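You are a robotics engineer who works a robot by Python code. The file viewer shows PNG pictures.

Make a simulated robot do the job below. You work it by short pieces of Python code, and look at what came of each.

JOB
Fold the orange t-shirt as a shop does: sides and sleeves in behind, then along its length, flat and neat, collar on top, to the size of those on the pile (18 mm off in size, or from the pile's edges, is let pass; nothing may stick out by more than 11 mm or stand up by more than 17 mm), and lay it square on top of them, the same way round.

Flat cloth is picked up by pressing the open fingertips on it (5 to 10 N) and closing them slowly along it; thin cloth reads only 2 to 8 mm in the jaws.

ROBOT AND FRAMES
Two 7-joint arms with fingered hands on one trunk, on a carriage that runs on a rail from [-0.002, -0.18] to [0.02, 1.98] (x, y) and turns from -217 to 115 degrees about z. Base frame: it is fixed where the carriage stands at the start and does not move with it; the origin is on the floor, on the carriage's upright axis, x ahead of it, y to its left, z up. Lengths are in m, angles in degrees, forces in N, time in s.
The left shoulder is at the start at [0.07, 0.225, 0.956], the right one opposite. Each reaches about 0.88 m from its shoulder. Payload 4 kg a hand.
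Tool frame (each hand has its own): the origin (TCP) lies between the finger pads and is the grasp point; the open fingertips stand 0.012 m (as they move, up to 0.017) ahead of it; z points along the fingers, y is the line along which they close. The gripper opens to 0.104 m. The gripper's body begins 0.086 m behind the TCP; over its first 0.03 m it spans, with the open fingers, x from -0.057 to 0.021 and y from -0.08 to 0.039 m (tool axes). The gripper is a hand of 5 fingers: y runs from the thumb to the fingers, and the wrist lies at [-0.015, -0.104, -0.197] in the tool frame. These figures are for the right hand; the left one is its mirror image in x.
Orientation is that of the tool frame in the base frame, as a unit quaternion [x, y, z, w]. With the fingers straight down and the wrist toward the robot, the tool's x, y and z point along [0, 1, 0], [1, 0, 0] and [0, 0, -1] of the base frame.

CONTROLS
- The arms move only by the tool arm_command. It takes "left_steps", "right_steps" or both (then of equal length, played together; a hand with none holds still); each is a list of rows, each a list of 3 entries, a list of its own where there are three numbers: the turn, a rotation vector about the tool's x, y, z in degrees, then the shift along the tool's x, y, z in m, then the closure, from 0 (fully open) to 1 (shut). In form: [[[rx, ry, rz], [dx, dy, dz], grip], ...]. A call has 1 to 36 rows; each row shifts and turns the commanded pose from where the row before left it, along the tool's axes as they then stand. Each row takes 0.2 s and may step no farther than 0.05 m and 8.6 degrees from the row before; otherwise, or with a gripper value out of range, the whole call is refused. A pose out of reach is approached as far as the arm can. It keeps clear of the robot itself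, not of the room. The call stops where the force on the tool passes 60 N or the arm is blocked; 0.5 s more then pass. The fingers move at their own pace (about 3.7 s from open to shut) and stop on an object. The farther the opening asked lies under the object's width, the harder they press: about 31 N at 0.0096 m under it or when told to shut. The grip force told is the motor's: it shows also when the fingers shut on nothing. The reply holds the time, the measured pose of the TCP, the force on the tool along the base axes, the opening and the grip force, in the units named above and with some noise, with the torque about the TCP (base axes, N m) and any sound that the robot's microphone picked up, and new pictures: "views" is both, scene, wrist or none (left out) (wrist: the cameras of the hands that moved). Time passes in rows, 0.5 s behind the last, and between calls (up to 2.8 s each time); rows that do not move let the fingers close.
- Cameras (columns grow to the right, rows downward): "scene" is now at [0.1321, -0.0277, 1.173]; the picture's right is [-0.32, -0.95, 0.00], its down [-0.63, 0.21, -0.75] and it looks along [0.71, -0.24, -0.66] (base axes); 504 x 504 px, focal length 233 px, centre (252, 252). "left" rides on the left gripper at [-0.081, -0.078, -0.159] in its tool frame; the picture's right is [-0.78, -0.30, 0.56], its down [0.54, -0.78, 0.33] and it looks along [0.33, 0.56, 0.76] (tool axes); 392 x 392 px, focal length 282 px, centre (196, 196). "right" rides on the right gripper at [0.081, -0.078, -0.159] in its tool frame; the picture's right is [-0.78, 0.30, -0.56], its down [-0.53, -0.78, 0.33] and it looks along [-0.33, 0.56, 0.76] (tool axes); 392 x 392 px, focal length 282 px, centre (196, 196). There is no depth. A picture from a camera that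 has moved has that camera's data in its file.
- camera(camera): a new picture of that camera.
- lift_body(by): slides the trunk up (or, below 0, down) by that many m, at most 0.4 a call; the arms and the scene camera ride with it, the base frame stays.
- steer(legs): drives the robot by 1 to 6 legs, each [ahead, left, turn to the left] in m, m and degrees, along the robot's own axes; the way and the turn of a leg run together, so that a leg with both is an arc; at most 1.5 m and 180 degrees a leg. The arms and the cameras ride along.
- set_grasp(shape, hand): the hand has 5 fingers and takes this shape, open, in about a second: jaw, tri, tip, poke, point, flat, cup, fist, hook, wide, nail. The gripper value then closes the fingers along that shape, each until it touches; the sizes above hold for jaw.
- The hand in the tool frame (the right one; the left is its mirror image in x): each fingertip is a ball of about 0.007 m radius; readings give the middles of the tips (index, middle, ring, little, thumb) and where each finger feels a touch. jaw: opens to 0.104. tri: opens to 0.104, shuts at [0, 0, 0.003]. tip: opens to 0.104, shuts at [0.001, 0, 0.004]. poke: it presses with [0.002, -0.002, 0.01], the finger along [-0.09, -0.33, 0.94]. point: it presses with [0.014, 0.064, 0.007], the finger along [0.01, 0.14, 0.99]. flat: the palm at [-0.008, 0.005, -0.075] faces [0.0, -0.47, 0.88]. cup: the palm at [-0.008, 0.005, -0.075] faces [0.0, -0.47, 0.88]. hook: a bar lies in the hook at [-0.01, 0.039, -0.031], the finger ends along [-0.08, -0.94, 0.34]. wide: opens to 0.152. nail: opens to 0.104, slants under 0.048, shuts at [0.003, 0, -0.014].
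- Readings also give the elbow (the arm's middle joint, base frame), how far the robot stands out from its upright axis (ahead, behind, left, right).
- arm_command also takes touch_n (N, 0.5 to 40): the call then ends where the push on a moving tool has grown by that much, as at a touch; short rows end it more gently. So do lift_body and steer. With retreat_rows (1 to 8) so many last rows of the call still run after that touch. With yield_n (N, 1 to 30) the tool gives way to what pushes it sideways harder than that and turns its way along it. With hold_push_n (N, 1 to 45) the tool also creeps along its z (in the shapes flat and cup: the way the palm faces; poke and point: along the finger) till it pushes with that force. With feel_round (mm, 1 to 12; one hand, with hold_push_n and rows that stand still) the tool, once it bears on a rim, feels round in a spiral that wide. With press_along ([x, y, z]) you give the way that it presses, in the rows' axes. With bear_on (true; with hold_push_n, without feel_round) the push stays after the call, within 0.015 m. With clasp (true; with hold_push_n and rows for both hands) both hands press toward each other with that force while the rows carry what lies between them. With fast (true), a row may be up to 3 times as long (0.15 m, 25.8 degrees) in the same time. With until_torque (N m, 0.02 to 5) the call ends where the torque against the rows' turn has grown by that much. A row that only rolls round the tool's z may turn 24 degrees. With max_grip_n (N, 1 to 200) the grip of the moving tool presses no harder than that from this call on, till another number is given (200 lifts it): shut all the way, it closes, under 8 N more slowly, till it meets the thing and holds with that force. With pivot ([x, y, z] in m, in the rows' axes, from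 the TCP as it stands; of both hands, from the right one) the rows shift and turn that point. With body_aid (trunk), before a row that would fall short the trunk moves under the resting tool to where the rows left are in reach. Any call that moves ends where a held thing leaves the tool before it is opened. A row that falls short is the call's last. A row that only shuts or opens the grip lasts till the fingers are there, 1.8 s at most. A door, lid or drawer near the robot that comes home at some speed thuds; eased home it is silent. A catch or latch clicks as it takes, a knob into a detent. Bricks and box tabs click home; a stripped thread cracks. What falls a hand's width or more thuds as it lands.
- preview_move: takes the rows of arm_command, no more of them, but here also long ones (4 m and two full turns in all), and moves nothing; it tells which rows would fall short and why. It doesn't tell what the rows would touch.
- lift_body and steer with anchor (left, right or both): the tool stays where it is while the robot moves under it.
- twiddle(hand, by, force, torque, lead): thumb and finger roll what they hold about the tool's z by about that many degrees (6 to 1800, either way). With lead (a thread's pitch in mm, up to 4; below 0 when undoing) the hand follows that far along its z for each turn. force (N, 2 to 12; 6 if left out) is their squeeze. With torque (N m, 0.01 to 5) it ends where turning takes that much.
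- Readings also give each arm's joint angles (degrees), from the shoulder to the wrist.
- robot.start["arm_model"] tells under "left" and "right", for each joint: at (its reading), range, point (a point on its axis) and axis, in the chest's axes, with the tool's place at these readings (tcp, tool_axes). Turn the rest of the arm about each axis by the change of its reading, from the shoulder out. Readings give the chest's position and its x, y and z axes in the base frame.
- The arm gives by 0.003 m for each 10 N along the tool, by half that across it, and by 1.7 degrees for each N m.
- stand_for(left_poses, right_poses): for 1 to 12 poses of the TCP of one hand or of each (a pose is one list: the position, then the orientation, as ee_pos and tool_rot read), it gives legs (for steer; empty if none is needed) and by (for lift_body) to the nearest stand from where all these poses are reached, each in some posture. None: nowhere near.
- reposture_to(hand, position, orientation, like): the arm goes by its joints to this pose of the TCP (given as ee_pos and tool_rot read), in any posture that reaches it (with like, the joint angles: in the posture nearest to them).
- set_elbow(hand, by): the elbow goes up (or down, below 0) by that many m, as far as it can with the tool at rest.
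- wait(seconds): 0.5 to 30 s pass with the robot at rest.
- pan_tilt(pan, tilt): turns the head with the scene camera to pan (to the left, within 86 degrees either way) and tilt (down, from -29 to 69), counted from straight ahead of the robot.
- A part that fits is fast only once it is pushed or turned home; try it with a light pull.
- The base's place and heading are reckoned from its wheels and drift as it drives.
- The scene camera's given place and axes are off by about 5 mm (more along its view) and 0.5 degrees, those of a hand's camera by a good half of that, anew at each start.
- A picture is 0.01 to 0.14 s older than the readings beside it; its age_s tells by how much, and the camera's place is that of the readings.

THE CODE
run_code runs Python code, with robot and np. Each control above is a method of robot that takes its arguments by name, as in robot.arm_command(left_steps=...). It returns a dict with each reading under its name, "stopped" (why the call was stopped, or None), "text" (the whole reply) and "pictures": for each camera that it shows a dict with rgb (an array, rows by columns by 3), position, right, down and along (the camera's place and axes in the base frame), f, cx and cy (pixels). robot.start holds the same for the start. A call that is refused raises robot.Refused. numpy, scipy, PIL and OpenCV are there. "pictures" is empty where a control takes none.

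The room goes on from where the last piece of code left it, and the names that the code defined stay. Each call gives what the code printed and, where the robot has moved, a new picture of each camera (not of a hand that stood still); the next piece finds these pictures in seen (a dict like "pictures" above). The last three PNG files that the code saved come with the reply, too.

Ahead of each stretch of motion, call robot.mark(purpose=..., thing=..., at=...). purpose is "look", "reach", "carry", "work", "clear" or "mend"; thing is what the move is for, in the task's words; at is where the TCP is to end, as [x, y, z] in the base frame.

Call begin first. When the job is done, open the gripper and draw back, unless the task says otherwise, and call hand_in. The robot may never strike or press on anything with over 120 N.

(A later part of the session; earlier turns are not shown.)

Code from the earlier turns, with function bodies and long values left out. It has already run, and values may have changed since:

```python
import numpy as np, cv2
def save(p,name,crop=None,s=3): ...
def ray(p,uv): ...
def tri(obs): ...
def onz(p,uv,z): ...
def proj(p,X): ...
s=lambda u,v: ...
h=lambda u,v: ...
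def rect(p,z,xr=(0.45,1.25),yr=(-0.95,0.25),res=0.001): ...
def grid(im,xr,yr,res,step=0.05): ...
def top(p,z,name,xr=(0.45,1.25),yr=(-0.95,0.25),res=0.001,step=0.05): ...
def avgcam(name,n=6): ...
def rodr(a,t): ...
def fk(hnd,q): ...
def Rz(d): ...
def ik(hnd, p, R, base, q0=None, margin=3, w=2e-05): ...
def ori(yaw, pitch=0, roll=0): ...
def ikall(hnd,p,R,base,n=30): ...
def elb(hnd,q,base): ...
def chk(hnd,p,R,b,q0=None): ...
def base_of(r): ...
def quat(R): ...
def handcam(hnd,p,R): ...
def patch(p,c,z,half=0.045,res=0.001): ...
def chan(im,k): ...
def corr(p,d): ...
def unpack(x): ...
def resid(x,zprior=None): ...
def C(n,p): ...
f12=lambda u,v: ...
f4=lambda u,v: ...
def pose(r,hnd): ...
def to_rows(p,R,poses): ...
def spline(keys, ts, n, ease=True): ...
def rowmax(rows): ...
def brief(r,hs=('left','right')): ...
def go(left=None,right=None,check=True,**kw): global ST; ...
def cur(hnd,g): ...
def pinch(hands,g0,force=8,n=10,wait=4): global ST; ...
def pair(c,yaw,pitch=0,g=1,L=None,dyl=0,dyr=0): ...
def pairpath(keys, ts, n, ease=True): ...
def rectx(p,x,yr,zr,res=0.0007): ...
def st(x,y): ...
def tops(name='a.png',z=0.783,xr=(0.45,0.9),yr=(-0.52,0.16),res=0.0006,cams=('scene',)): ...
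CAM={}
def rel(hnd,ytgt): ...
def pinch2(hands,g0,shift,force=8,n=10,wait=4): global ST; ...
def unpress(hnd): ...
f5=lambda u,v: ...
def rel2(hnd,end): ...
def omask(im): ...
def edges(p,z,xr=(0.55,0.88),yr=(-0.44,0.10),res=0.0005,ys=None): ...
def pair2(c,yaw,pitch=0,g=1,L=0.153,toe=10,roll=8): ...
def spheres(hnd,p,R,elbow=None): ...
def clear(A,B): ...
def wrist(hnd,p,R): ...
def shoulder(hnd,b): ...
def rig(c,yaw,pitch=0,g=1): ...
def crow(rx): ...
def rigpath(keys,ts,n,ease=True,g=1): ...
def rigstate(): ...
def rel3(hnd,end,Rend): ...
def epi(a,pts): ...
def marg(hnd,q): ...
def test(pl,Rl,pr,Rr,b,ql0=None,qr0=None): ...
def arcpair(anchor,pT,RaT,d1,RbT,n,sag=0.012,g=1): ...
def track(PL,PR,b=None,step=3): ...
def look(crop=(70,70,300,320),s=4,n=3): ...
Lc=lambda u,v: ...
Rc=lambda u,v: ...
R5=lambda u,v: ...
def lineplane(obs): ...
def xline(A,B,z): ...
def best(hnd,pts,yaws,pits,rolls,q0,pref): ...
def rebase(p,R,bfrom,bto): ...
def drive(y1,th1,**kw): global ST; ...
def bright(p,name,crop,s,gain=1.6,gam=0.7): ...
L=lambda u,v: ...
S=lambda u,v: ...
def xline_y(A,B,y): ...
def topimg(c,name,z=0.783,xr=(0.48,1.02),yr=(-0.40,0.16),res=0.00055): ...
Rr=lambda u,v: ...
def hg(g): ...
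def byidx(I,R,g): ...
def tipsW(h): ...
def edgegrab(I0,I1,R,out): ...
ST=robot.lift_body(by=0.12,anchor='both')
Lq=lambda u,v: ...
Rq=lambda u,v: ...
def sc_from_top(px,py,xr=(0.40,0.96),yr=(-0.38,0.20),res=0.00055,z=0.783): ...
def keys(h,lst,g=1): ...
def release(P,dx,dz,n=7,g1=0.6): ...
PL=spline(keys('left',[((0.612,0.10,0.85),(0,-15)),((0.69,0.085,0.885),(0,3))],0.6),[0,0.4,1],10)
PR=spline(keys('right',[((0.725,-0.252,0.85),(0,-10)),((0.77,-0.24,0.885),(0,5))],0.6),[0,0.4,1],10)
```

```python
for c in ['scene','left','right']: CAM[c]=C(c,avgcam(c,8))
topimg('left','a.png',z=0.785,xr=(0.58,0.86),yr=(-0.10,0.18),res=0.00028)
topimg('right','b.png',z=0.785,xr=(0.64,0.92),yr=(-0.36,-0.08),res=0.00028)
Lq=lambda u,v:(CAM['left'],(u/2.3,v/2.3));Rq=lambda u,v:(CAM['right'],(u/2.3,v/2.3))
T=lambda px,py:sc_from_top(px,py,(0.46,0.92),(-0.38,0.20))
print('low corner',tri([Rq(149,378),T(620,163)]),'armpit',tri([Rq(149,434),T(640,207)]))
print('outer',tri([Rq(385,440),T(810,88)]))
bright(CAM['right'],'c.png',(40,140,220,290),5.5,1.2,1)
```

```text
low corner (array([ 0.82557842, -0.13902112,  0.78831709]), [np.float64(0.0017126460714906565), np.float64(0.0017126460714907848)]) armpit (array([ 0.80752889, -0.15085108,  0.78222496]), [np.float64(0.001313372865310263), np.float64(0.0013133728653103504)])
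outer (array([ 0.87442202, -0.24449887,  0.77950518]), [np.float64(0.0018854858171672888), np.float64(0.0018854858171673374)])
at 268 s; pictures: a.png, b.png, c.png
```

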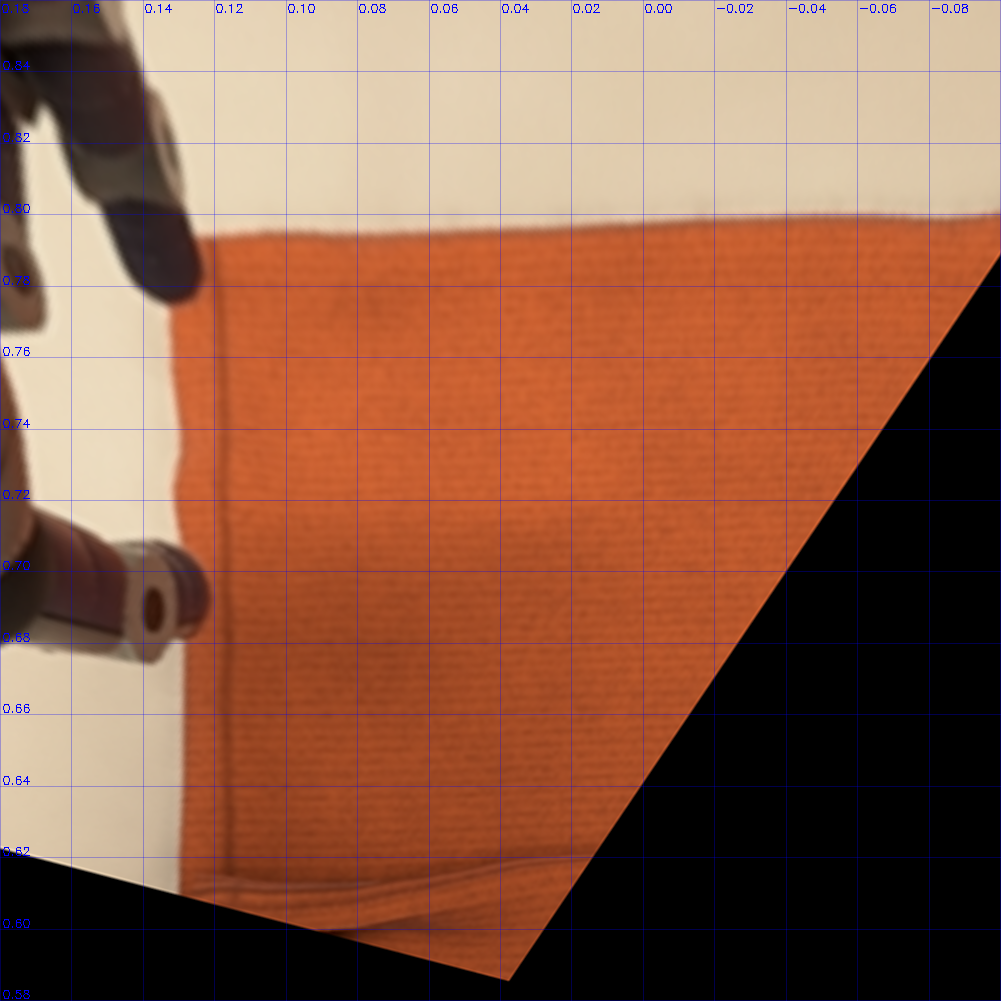

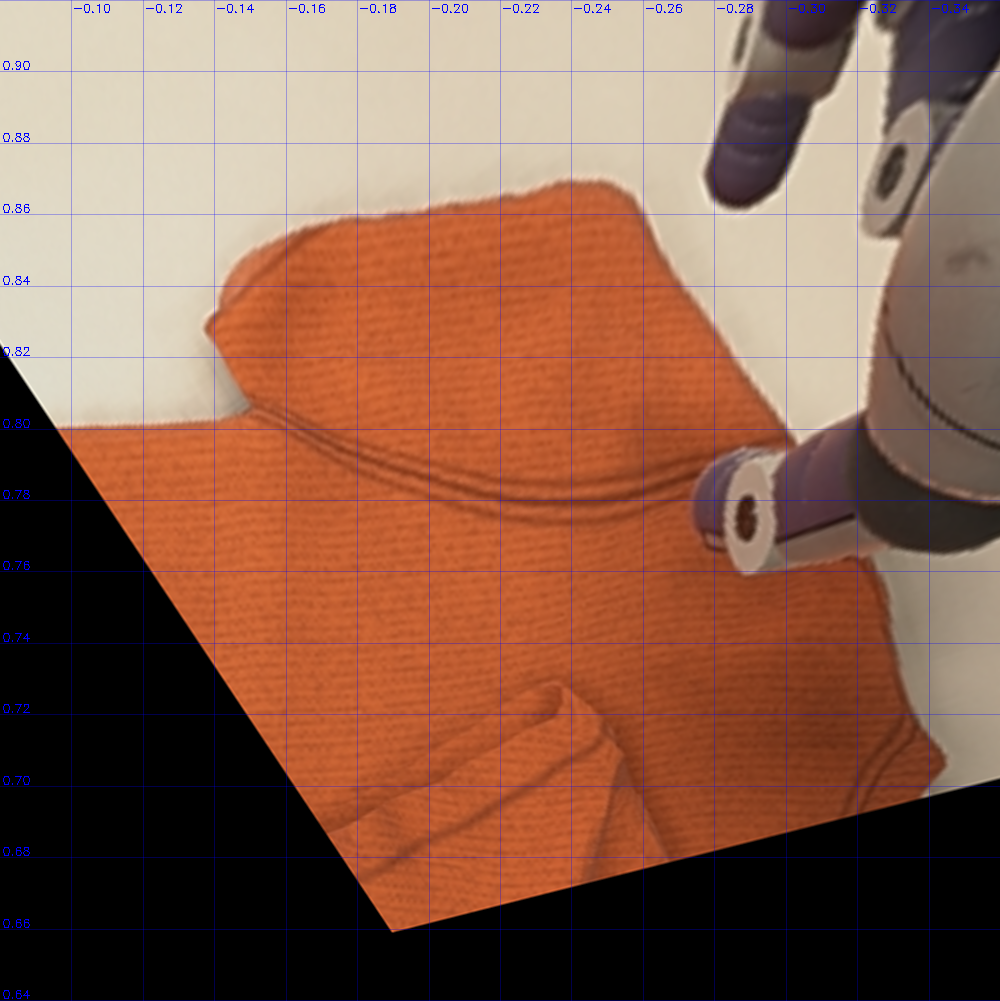

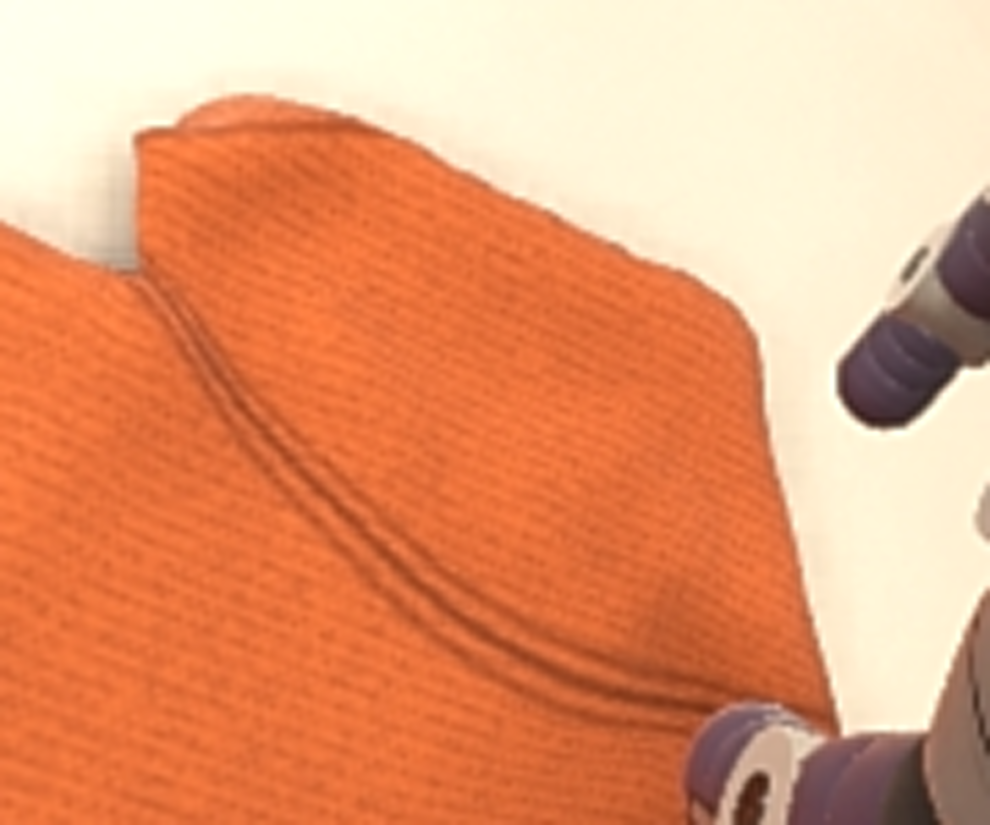

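```python
robot.mark(purpose='reach',thing='orange t-shirt, far hem corner and sleeve',at=[0.8335,-0.232,0.797])
ST=robot.lift_body(by=-0.17,anchor='both')
PL=spline(keys('left',[((0.755,0.108,0.83),(0,0)),((0.7615,0.110,0.7965),(0,0))],0.65),[0,0.62,1],11)
PR=spline(keys('right',[((0.828,-0.233,0.835),(2,3)),((0.8335,-0.232,0.798),(3,3))],0.65),[0,0.62,1],11)
track(PL,PR,step=4)
go(left=PL,right=PR);brief(ST);print(tipsW('left'),tipsW('right'));look(crop=(120,170,330,350),s=4.5,n=3)
```

```text
3 [ 95.  21. -95.  64.  70. -59.  44.] 0.0 [ 80.  27. -62.  56.  49. -68.  31.] 0.0 0.121 0.844
7 [ 91.  16. -95.  53.  72. -55.  38.] 0.0 [ 79.  22. -63.  45.  50. -61.  25.] 0.0 0.126 0.806
10 [ 89.  16. -96.  51.  71. -54.  37.] 0.0 [ 77.  21. -63.  43.  50. -59.  24.] 0.0 0.127 0.785
t 273.1 stopped: None base [0.0015, -0.0734, 6.0] 1.0296
left [0.7618 0.1097 0.7962] yaw -0.0 z [ 0.001  0.001 -1.   ] F [0.0, -0.1, 0.0] T [0.02, -0.01, 0.01] w 0.0375 gf 0.1 q [88.1, 15.1, -93.8, 50.3, 70.1, -54.1, 36.7]
    tips [[-0.001, 0.0247, 0.0046], [0.0095, -0.0042, -0.0469], [0.0249, -0.0072, -0.0549], [0.0361, -0.0087, -0.0621], [-0.0002, -0.027, 0.0022]]
right [ 0.8337 -0.2324  0.7983] yaw 2.7 z [ 0.054  0.007 -0.999] F [0.3, 0.1, -0.2] T [-0.01, 0.0, 0.0] w 0.0342 gf 0.1 q [76.6, 21.1, -61.4, 42.6, 49.0, -58.8, 23.9]
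    tips [[-0.0001, 0.025, 0.0039], [-0.0085, -0.0032, -0.0476], [-0.0242, -0.0071, -0.0547], [-0.0357, -0.008, -0.0625], [-0.0003, -0.0263, 0.0039]]
(array([0.7865, 0.1087, 0.7916]), array([0.7348, 0.1095, 0.794 ])) (array([ 0.8589, -0.2313,  0.7958]), array([ 0.8077, -0.2339,  0.793 ]))
at 273 s; pictures: scene, right, left, a.png, b.png, c.png
```

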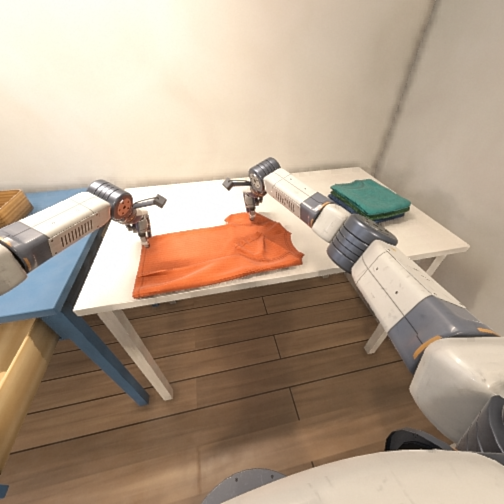

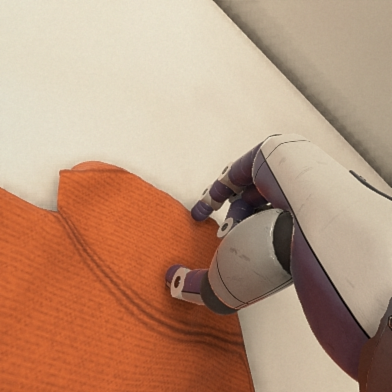

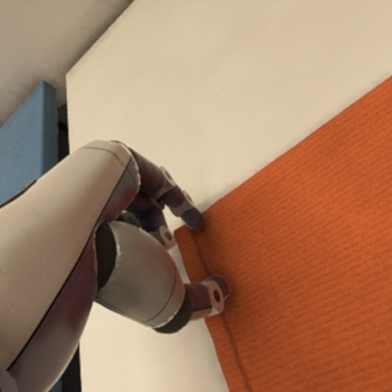

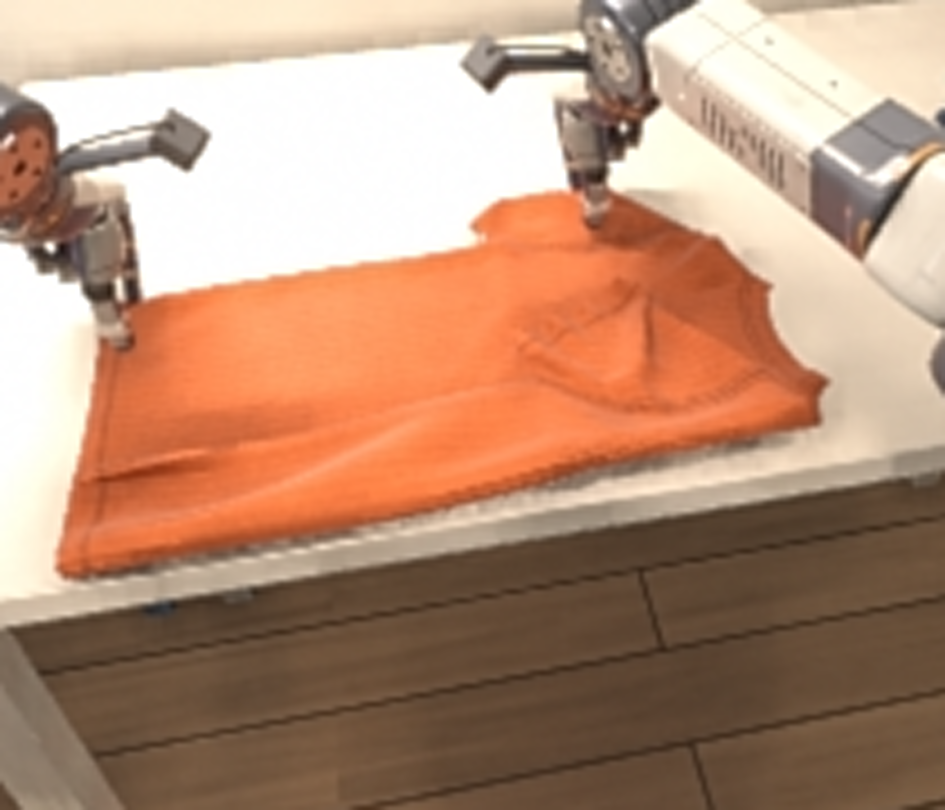

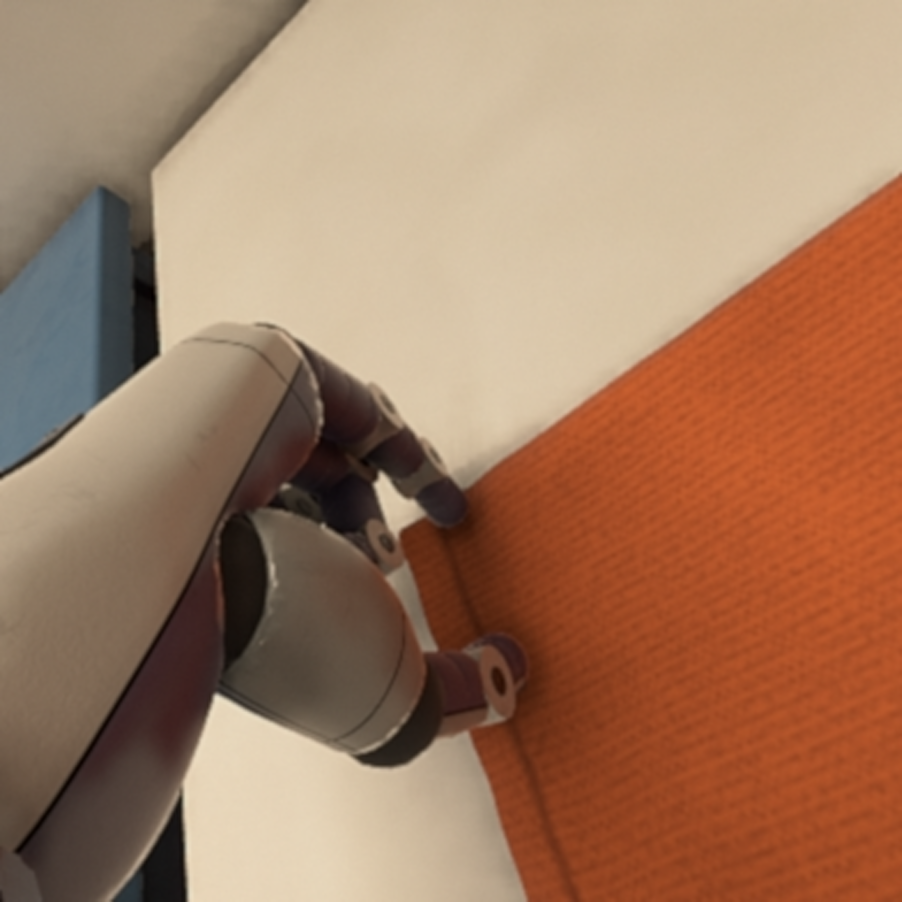

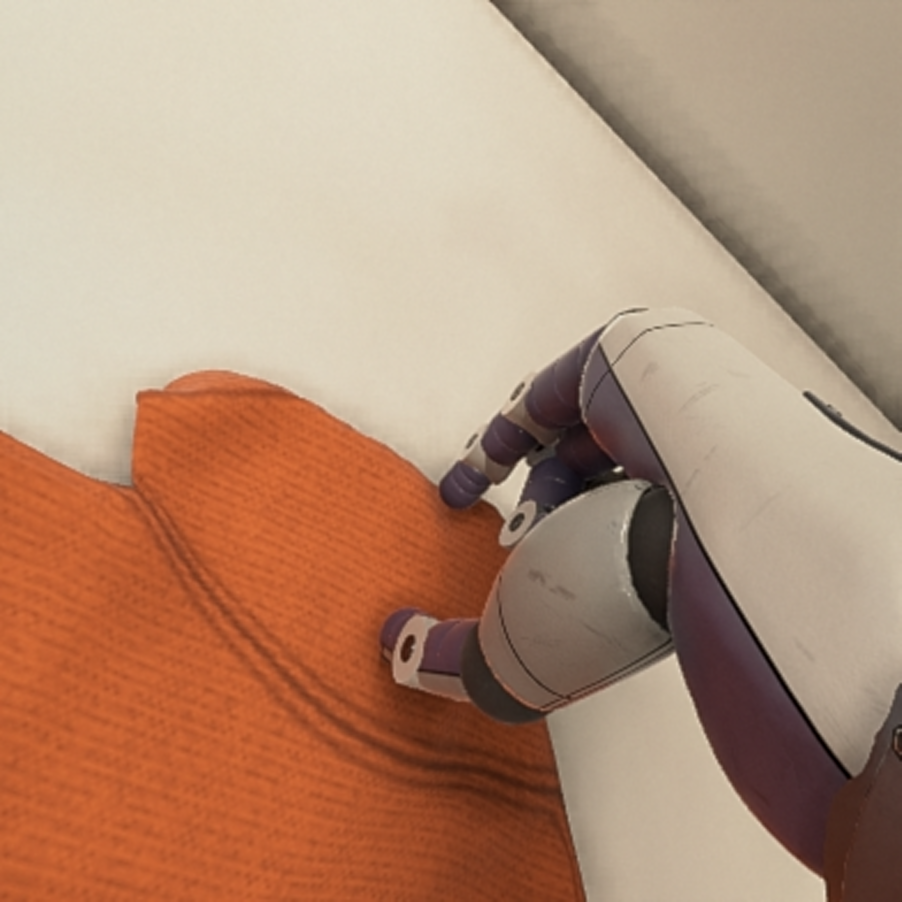

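```python
robot.mark(purpose='reach',thing='orange t-shirt, far hem corner and sleeve',at=[0.818,-0.232,0.792])
pinch2(['left','right'],0.65,-0.016,force=7,n=9,wait=5);brief(ST);print(tipsW('left'),tipsW('right'));look(crop=(120,170,330,350),s=4.5,n=3)
```

```text
t 276.8 stopped: None base [0.0015, -0.0734, 6.0] 1.0296
left [0.7463 0.1098 0.7911] yaw -0.2 z [ 0.008 -0.    -1.   ] F [1.7, -1.2, 6.0] T [0.03, -0.01, 0.02] w 0.012 gf 11.1 q [87.8, 18.2, -94.2, 56.9, 67.2, -54.4, 41.2]
    tips [[-0.0013, 0.0075, 0.0027], [0.0097, -0.0017, -0.0588], [0.0252, -0.004, -0.0646], [0.0363, -0.0058, -0.0714], [-0.0008, -0.0083, 0.0008]]
right [ 0.8185 -0.2317  0.7924] yaw 2.7 z [ 0.061  0.008 -0.998] F [2.0, 0.2, 7.8] T [0.05, 0.03, 0.02] w 0.012 gf 11.0 q [74.1, 24.3, -61.3, 50.1, 47.3, -60.0, 27.8]
    tips [[0.001, 0.0094, 0.0032], [-0.0085, -0.0035, -0.0593], [-0.0246, -0.0058, -0.0655], [-0.0365, -0.0055, -0.0706], [0.0016, -0.0087, 0.0013]]
    left_mean force [2.01, -0.53, 7.48]
    right_mean force [2.09, 0.14, 7.66]
(array([0.7538, 0.1085, 0.7885]), array([0.738 , 0.109 , 0.7902])) (array([ 0.828 , -0.2302,  0.7898]), array([ 0.8098, -0.2305,  0.7906]))
at 277 s; pictures: scene, right, left, a.png, b.png, c.png
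```

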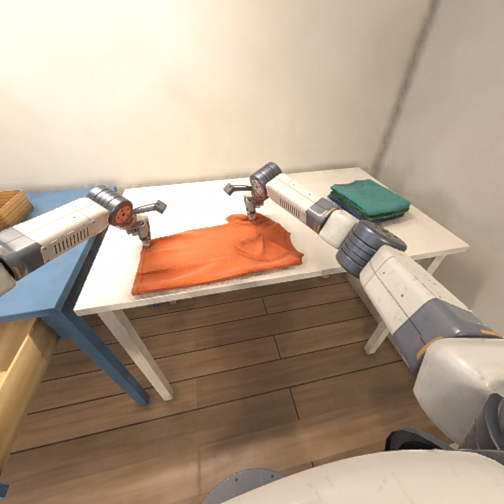

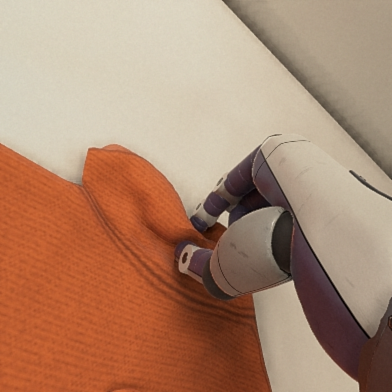

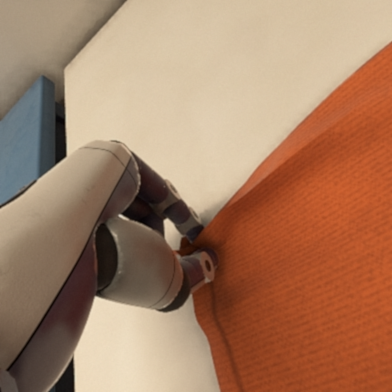

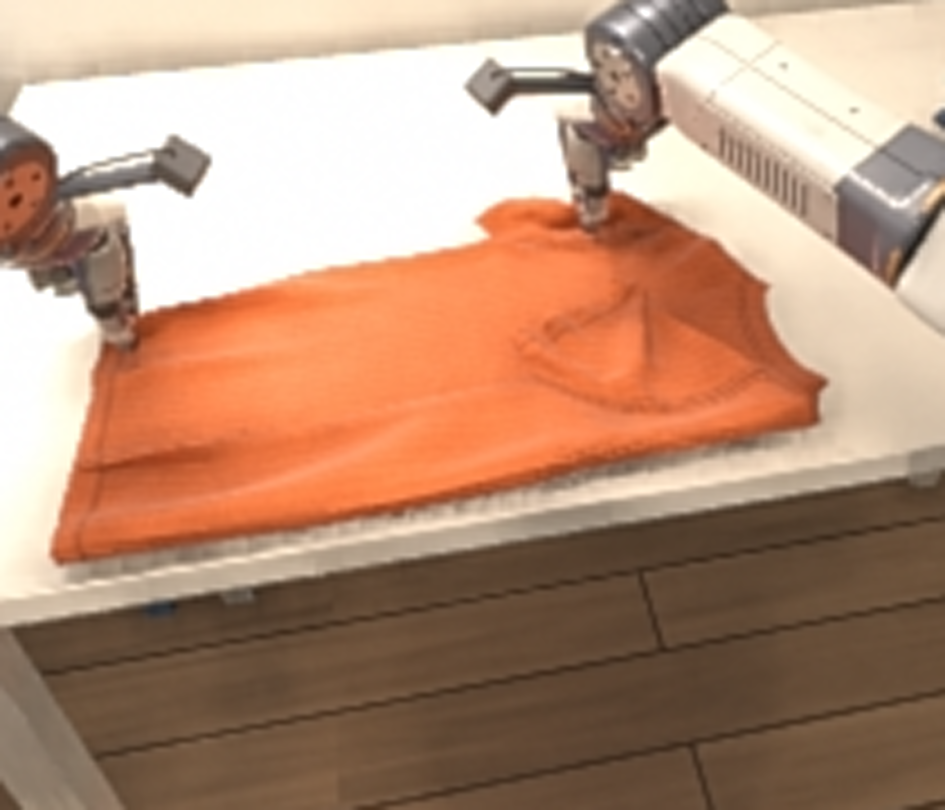

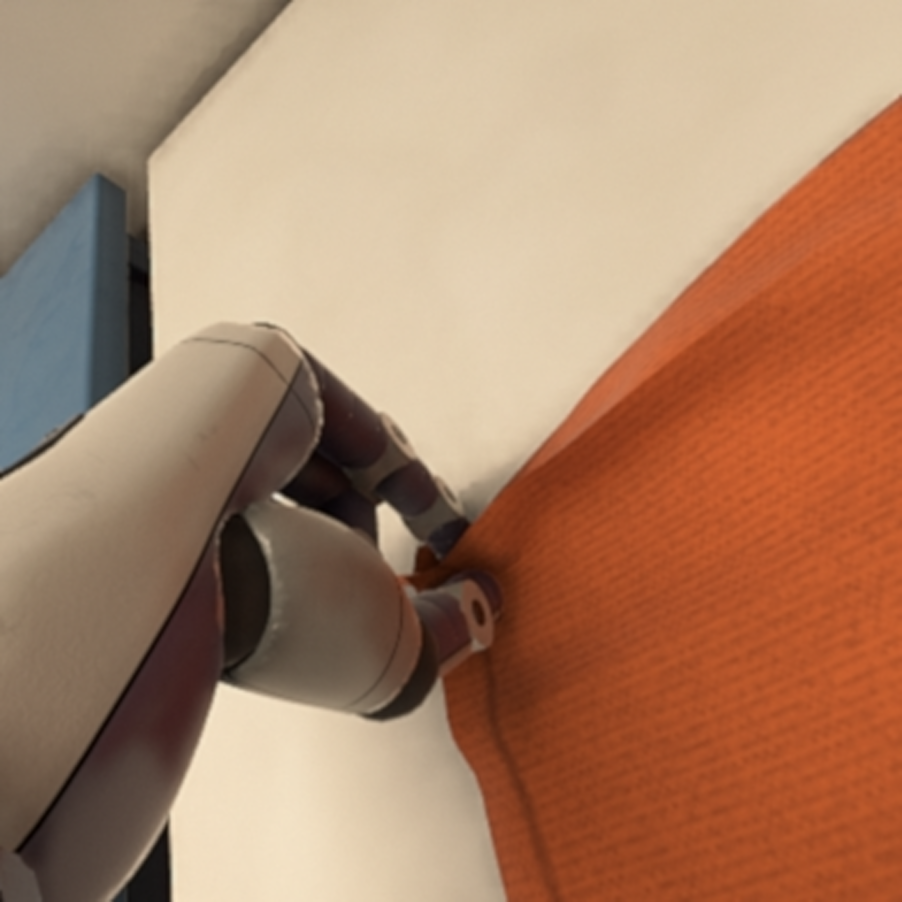

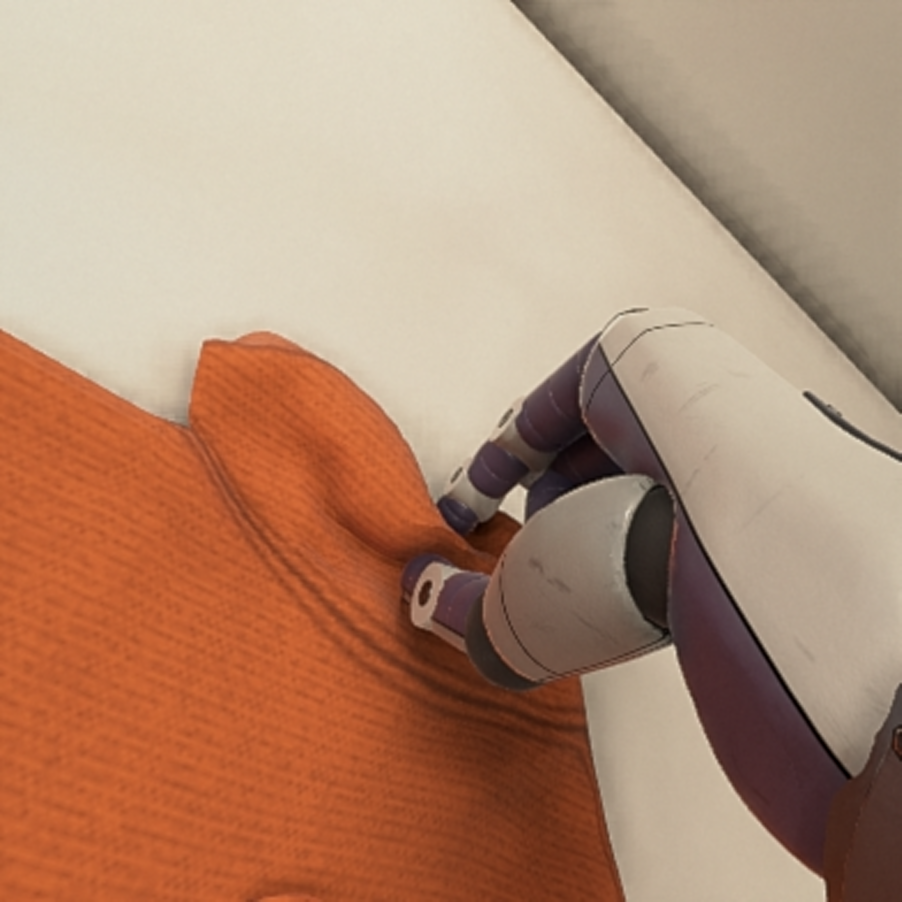

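```python
def unpush(h):
    p,R=pose(ST,h);f=ST.get(h+'_mean force',ST[h+'_wrist_force'])[2]
    ST[h+'_ee_pos']=(p-np.array([0,0,0.0007*max(f,0)])).tolist()
unpush('left');unpush('right')
kl=keys('left',[((0.746,0.112,0.818),(0,4)),((0.728,0.113,0.838),(0,12)),((0.700,0.113,0.830),(0,22)),((0.681,0.113,0.807),(0,30))])
kr=keys('right',[((0.806,-0.232,0.843),(2,6)),((0.755,-0.232,0.880),(1,14)),((0.695,-0.232,0.862),(0,23)),((0.664,-0.232,0.812),(0,30))])
ts=np.linspace(0,1,5);PL=spline(kl,ts,20);PR=spline(kr,ts,20)
print([round(float(np.linalg.norm(a[0]-b_[0])),3) for a,b_ in zip(PL,PR)][::2])
track(PL,PR,step=5)
robot.mark(purpose='work',thing='orange t-shirt, far side and sleeve',at=[0.664,-0.232,0.812])
go(left=PL,right=PR);brief(ST);look(crop=(120,170,330,350),s=4.5,n=4)
```

```text
[0.349, 0.35, 0.35, 0.35, 0.349, 0.348, 0.347, 0.346, 0.346, 0.346]
4 [ 90.  21. -94.  62.  64. -54.  45.] 0.0 [ 76.  28. -61.  59.  46. -65.  32.] 0.0 0.127 0.8
9 [ 90.  28. -94.  77.  51. -54.  58.] 0.0 [ 72.  38. -59.  85.  38. -71.  46.] 0.0 0.122 0.821
14 [ 84.  36. -92.  94.  27. -55.  74.] 0.0 [ 61.  47. -59. 108.  21. -71.  62.] 0.0 0.117 0.804
19 [ 78.  38. -91.  99.  12. -56.  83.] 0.0 [ 52.  50. -61. 113.   7. -68.  70.] 0.0 0.116 0.781
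t 281.9 stopped: None base [0.0014, -0.0734, 6.0] 1.0282
left [0.681  0.1125 0.8067] yaw 0.3 z [ 0.495  0.001 -0.869] F [-0.1, -0.6, 0.0] T [0.01, -0.03, 0.09] w 0.0105 gf 10.7 q [81.0, 37.6, -95.3, 98.8, 13.0, -55.4, 85.6]
    tips [[-0.0022, 0.0083, 0.0025], [0.0097, -0.0017, -0.0588], [0.0252, -0.004, -0.0646], [0.0363, -0.0058, -0.0714], [-0.0009, -0.0066, 0.0014]]
right [ 0.6637 -0.2332  0.8122] yaw 0.2 z [ 0.492 -0.002 -0.87 ] F [0.4, 0.3, -0.3] T [-0.01, 0.0, -0.02] w 0.012 gf 11.1 q [54.6, 51.0, -63.2, 113.2, 8.3, -67.4, 71.5]
    tips [[0.001, 0.0094, 0.0032], [-0.0085, -0.0035, -0.0593], [-0.0246, -0.0058, -0.0655], [-0.0365, -0.0055, -0.0706], [0.0016, -0.0087, 0.0013]]
at 283 s; pictures: scene, right, left, a.png, b.png, c.png
```

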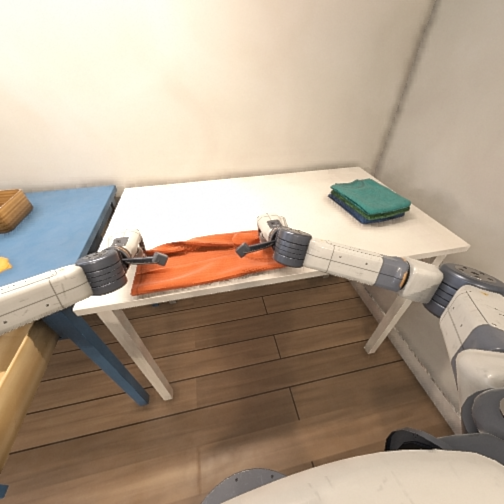

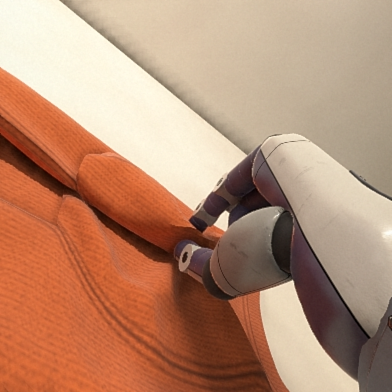

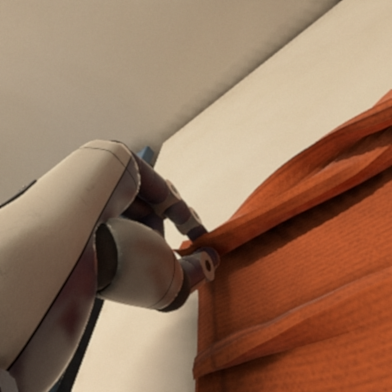

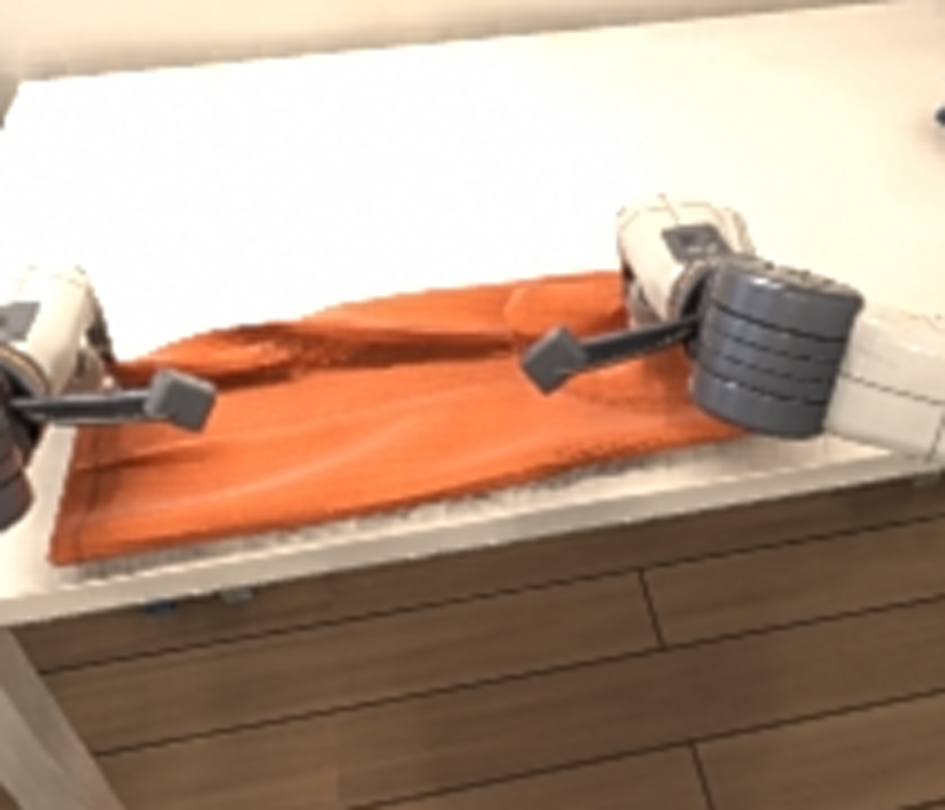

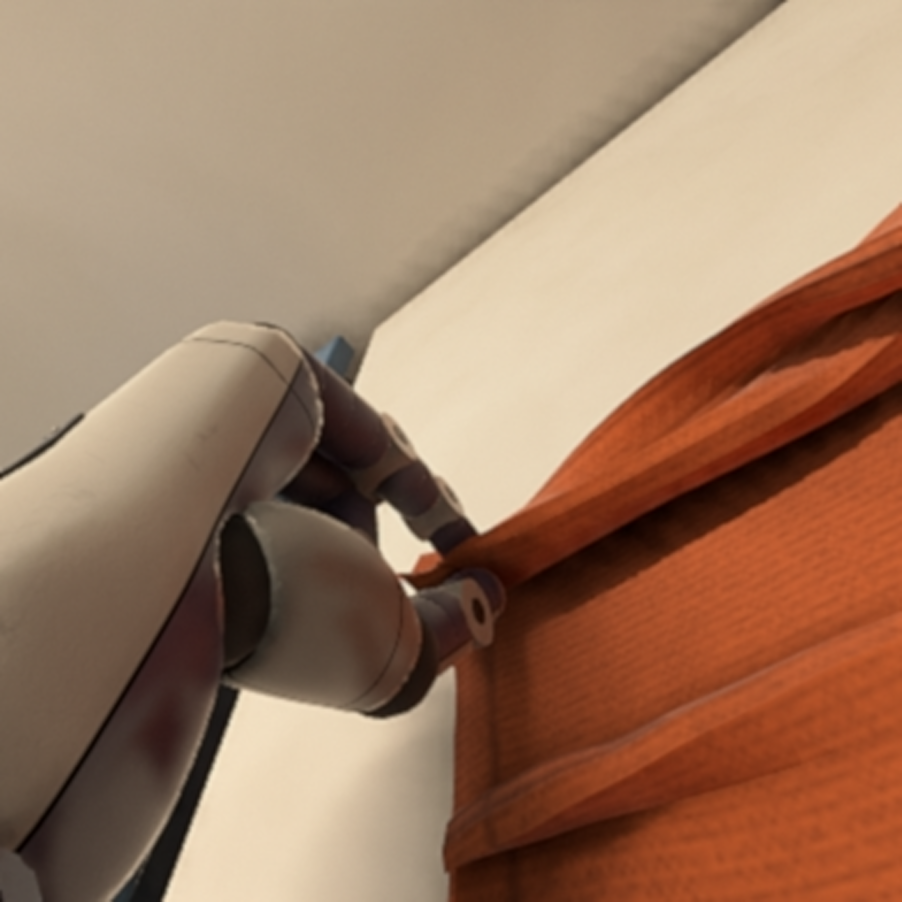

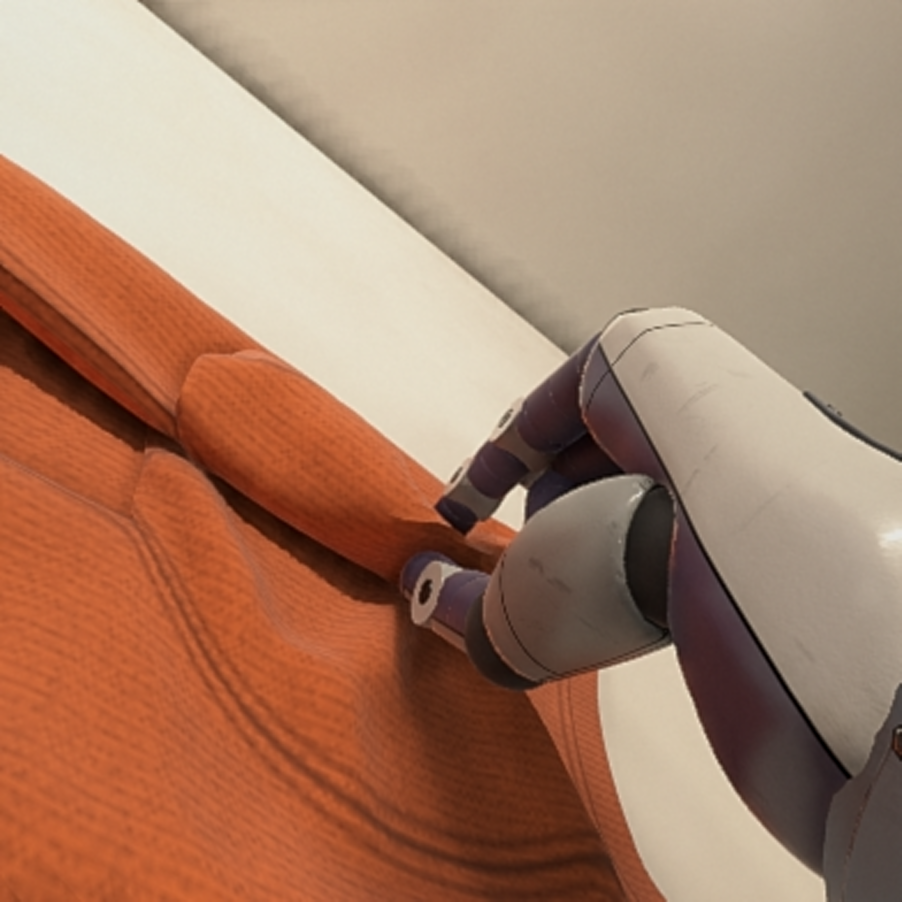

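```python
for c in ['scene','left','right']: CAM[c]=C(c,avgcam(c,8))
bright(CAM['left'],'a.png',(170,70,392,292),4.5,1.7,0.9);bright(CAM['scene'],'b.png',(128,215,288,305),6.5,1,1.3)
# silhouettes against the table: for each y, the line of sight in the x-z plane
def sil(c,ys):
    p=CAM[c];out={}
    for z in (0.785,0.80,0.815):
        e=edges(p,z,xr=(0.5,0.95),yr=(-0.36,0.16),ys=ys)
        for y in e: out.setdefault(y,[]).append(e[y][1])
    return out
ys=[0.08,0.05,0.02,-0.02,-0.06,-0.10,-0.14,-0.18,-0.21]
for c in ['scene','left','right']:
    print(c,CAM[c]['position'].round(3))
    for y,v in sil(c,ys).items(): print('  ',y,[float(a) for a in v])
```

```text
scene [ 0.129 -0.085  1.252]
   0.08 [0.7265, 0.697, 0.6785]
   0.05 [0.7365, 0.717, 0.6955]
   0.02 [0.736, 0.7165, 0.697]
   -0.02 [0.7355, 0.7155, 0.696]
   -0.06 [0.745, 0.725, 0.705]
   -0.1 [0.747, 0.7275, 0.7075]
   -0.14 [0.745, 0.725, 0.705]
   -0.18 [0.7435, 0.7245, 0.7055]
   -0.21 [0.7425, 0.7225, 0.703]
left [0.538 0.034 0.905]
   0.08 [0.7425, 0.713, 0.6835]
   0.05 [0.7555, 0.7275, 0.7]
   0.02 [0.7585, 0.731, 0.7035]
   -0.02 [0.759, 0.73, 0.7035]
right [ 0.514 -0.152  0.909]
   -0.06 [0.771]
   -0.1 [0.7685, 0.738, 0.7075]
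   -0.14 [0.763, 0.733, 0.7025]
   -0.18 [0.7605, 0.7305, 0.7005]
   -0.21 [0.757, 0.7265, 0.695]
at 283 s; pictures: a.png, b.png
```

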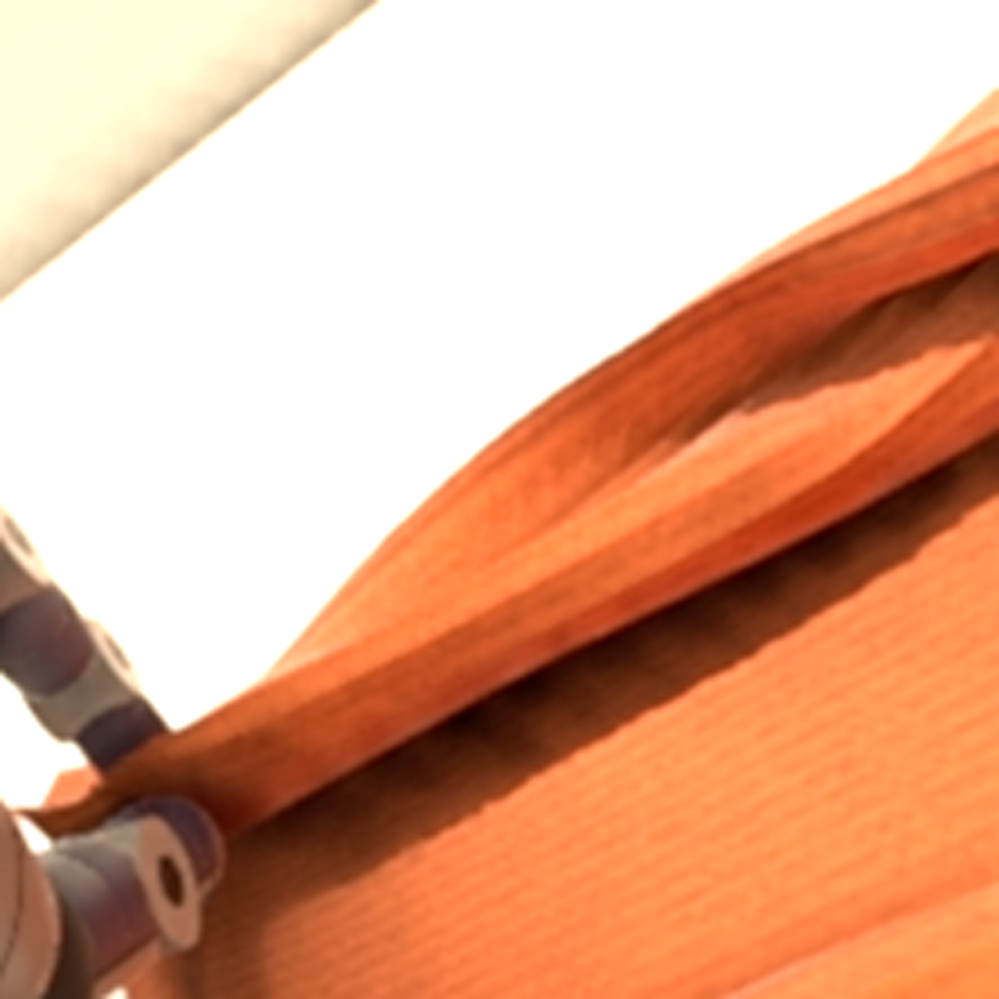

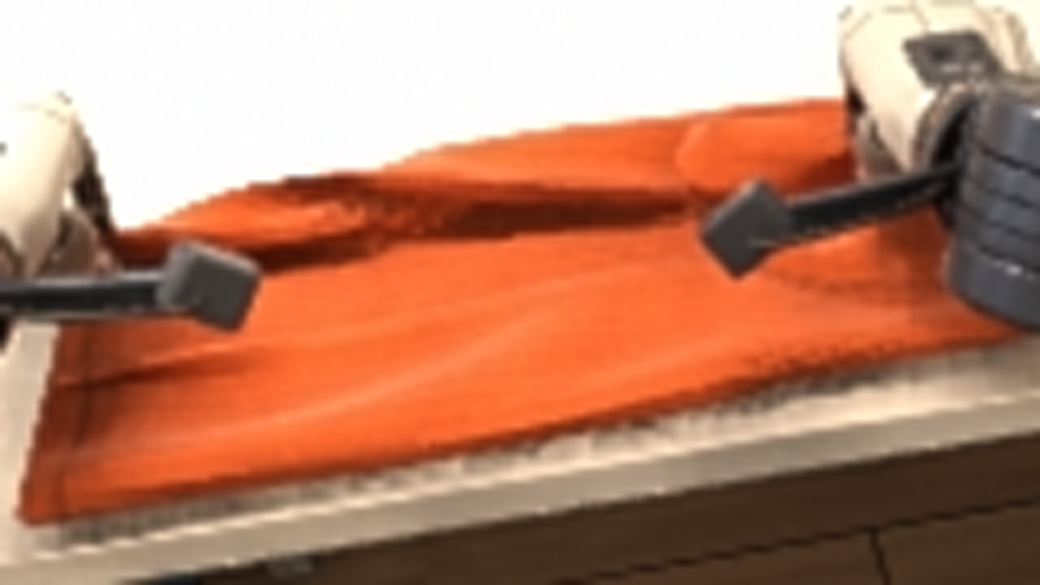

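```python
Rq=lambda u,v:(CAM['right'],(u/2.3,v/2.3));Sb=lambda u,v:(CAM['scene'],(128+u/6.5,215+v/6.5))
print('far armpit',tri([Rq(177,428),Sb(690,190)]),[onz(*Rq(177,428),z).round(3) for z in (0.79,0.80,0.81)])
print('low corner',tri([Rq(197,357),Sb(690,125)]))
print('near armpit',[onz(*Rq(133,517),z).round(3) for z in (0.787,0.795)])
print(edges(CAM['scene'],0.787,xr=(0.5,0.95),yr=(-0.36,0.16),ys=[0.12,0.08,0.04,0,-0.04,-0.08,-0.12,-0.16,-0.2]))
```

```text
far armpit (array([ 0.69011487, -0.15103952,  0.78220919]), [np.float64(0.0008844570382008127), np.float64(0.0008844570382008181)]) [array([ 0.678, -0.151,  0.79 ]), array([ 0.664, -0.151,  0.8  ]), array([ 0.65 , -0.151,  0.81 ])]
low corner (array([ 0.69756673, -0.14943573,  0.80891565]), [np.float64(0.008164896024199024), np.float64(0.008164896024199219)])
near armpit [array([ 0.642, -0.154,  0.787]), array([ 0.633, -0.154,  0.795])]
{0.12: (np.float64(0.5455), np.float64(0.723)), 0.08: (np.float64(0.5445), np.float64(0.7235)), 0.04: (np.float64(0.5445), np.float64(0.7335)), 0: (np.float64(0.542), np.float64(0.7315)), -0.04: (np.float64(0.5435), np.float64(0.7395)), -0.08: (np.float64(0.545), np.float64(0.7435)), -0.12: (np.float64(0.5465), np.float64(0.7425)), -0.16: (np.float64(0.551), np.float64(0.7405)), -0.2: (np.float64(0.553), np.float64(0.741))}
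at 283 s; pictures: none, as the robot has not moved
```

```python
robot.mark(purpose='clear',thing='orange t-shirt',at=[0.60,-0.235,0.885])
PL=spline(keys('left',[((0.676,0.113,0.802),(0,30))]),[0,1],3);PR=spline(keys('right',[((0.666,-0.233,0.807),(0,30))]),[0,1],3)
PL+=release(PL,-0.013,0.009,7,0.65);PR+=release(PR,-0.013,0.009,7,0.65)
def after(P,lst,ts,n,g): 
    return spline([P[-1]]+[(np.array(p,float),ori(*o),g) for p,o in lst],ts,n)
PL+=after(PL,[((0.635,0.113,0.818),(0,18)),((0.61,0.11,0.845),(0,5)),((0.60,0.10,0.885),(0,-3))],[0,0.35,0.68,1],12,0.65)
PR+=after(PR,[((0.625,-0.233,0.824),(0,18)),((0.605,-0.235,0.85),(0,5)),((0.60,-0.235,0.885),(0,-3))],[0,0.35,0.68,1],12,0.65)
go(left=PL,right=PR);brief(ST);look(crop=(120,190,330,330),s=5,n=5)
```

```text
t 287.4 stopped: None base [0.0014, -0.0734, 6.0] 1.0283
left [0.5992 0.0999 0.8844] yaw -0.3 z [-0.048  0.    -0.999] F [0.2, 0.0, -0.1] T [0.0, 0.02, 0.01] w 0.033 gf 0.1 q [98.6, 35.6, -91.6, 97.5, 68.4, -73.6, 59.2]
    tips [[-0.0001, 0.0255, 0.0043], [0.0077, -0.0039, -0.0473], [0.0248, -0.0065, -0.0566], [0.0359, -0.0074, -0.0626], [0.0002, -0.0263, 0.0028]]
right [ 0.5998 -0.2349  0.8846] yaw 0.2 z [-0.045 -0.003 -0.999] F [0.2, -0.2, -0.4] T [0.01, -0.01, 0.01] w 0.0372 gf 0.0 q [71.7, 47.3, -55.8, 108.6, 54.0, -94.9, 54.8]
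    tips [[0.0004, 0.0252, 0.0041], [-0.0087, -0.0043, -0.0473], [-0.0256, -0.0067, -0.0561], [-0.0373, -0.0084, -0.0627], [-0.0002, -0.0257, 0.0026]]
at 287 s; pictures: scene, right, left, a.png, b.png, c.png
```

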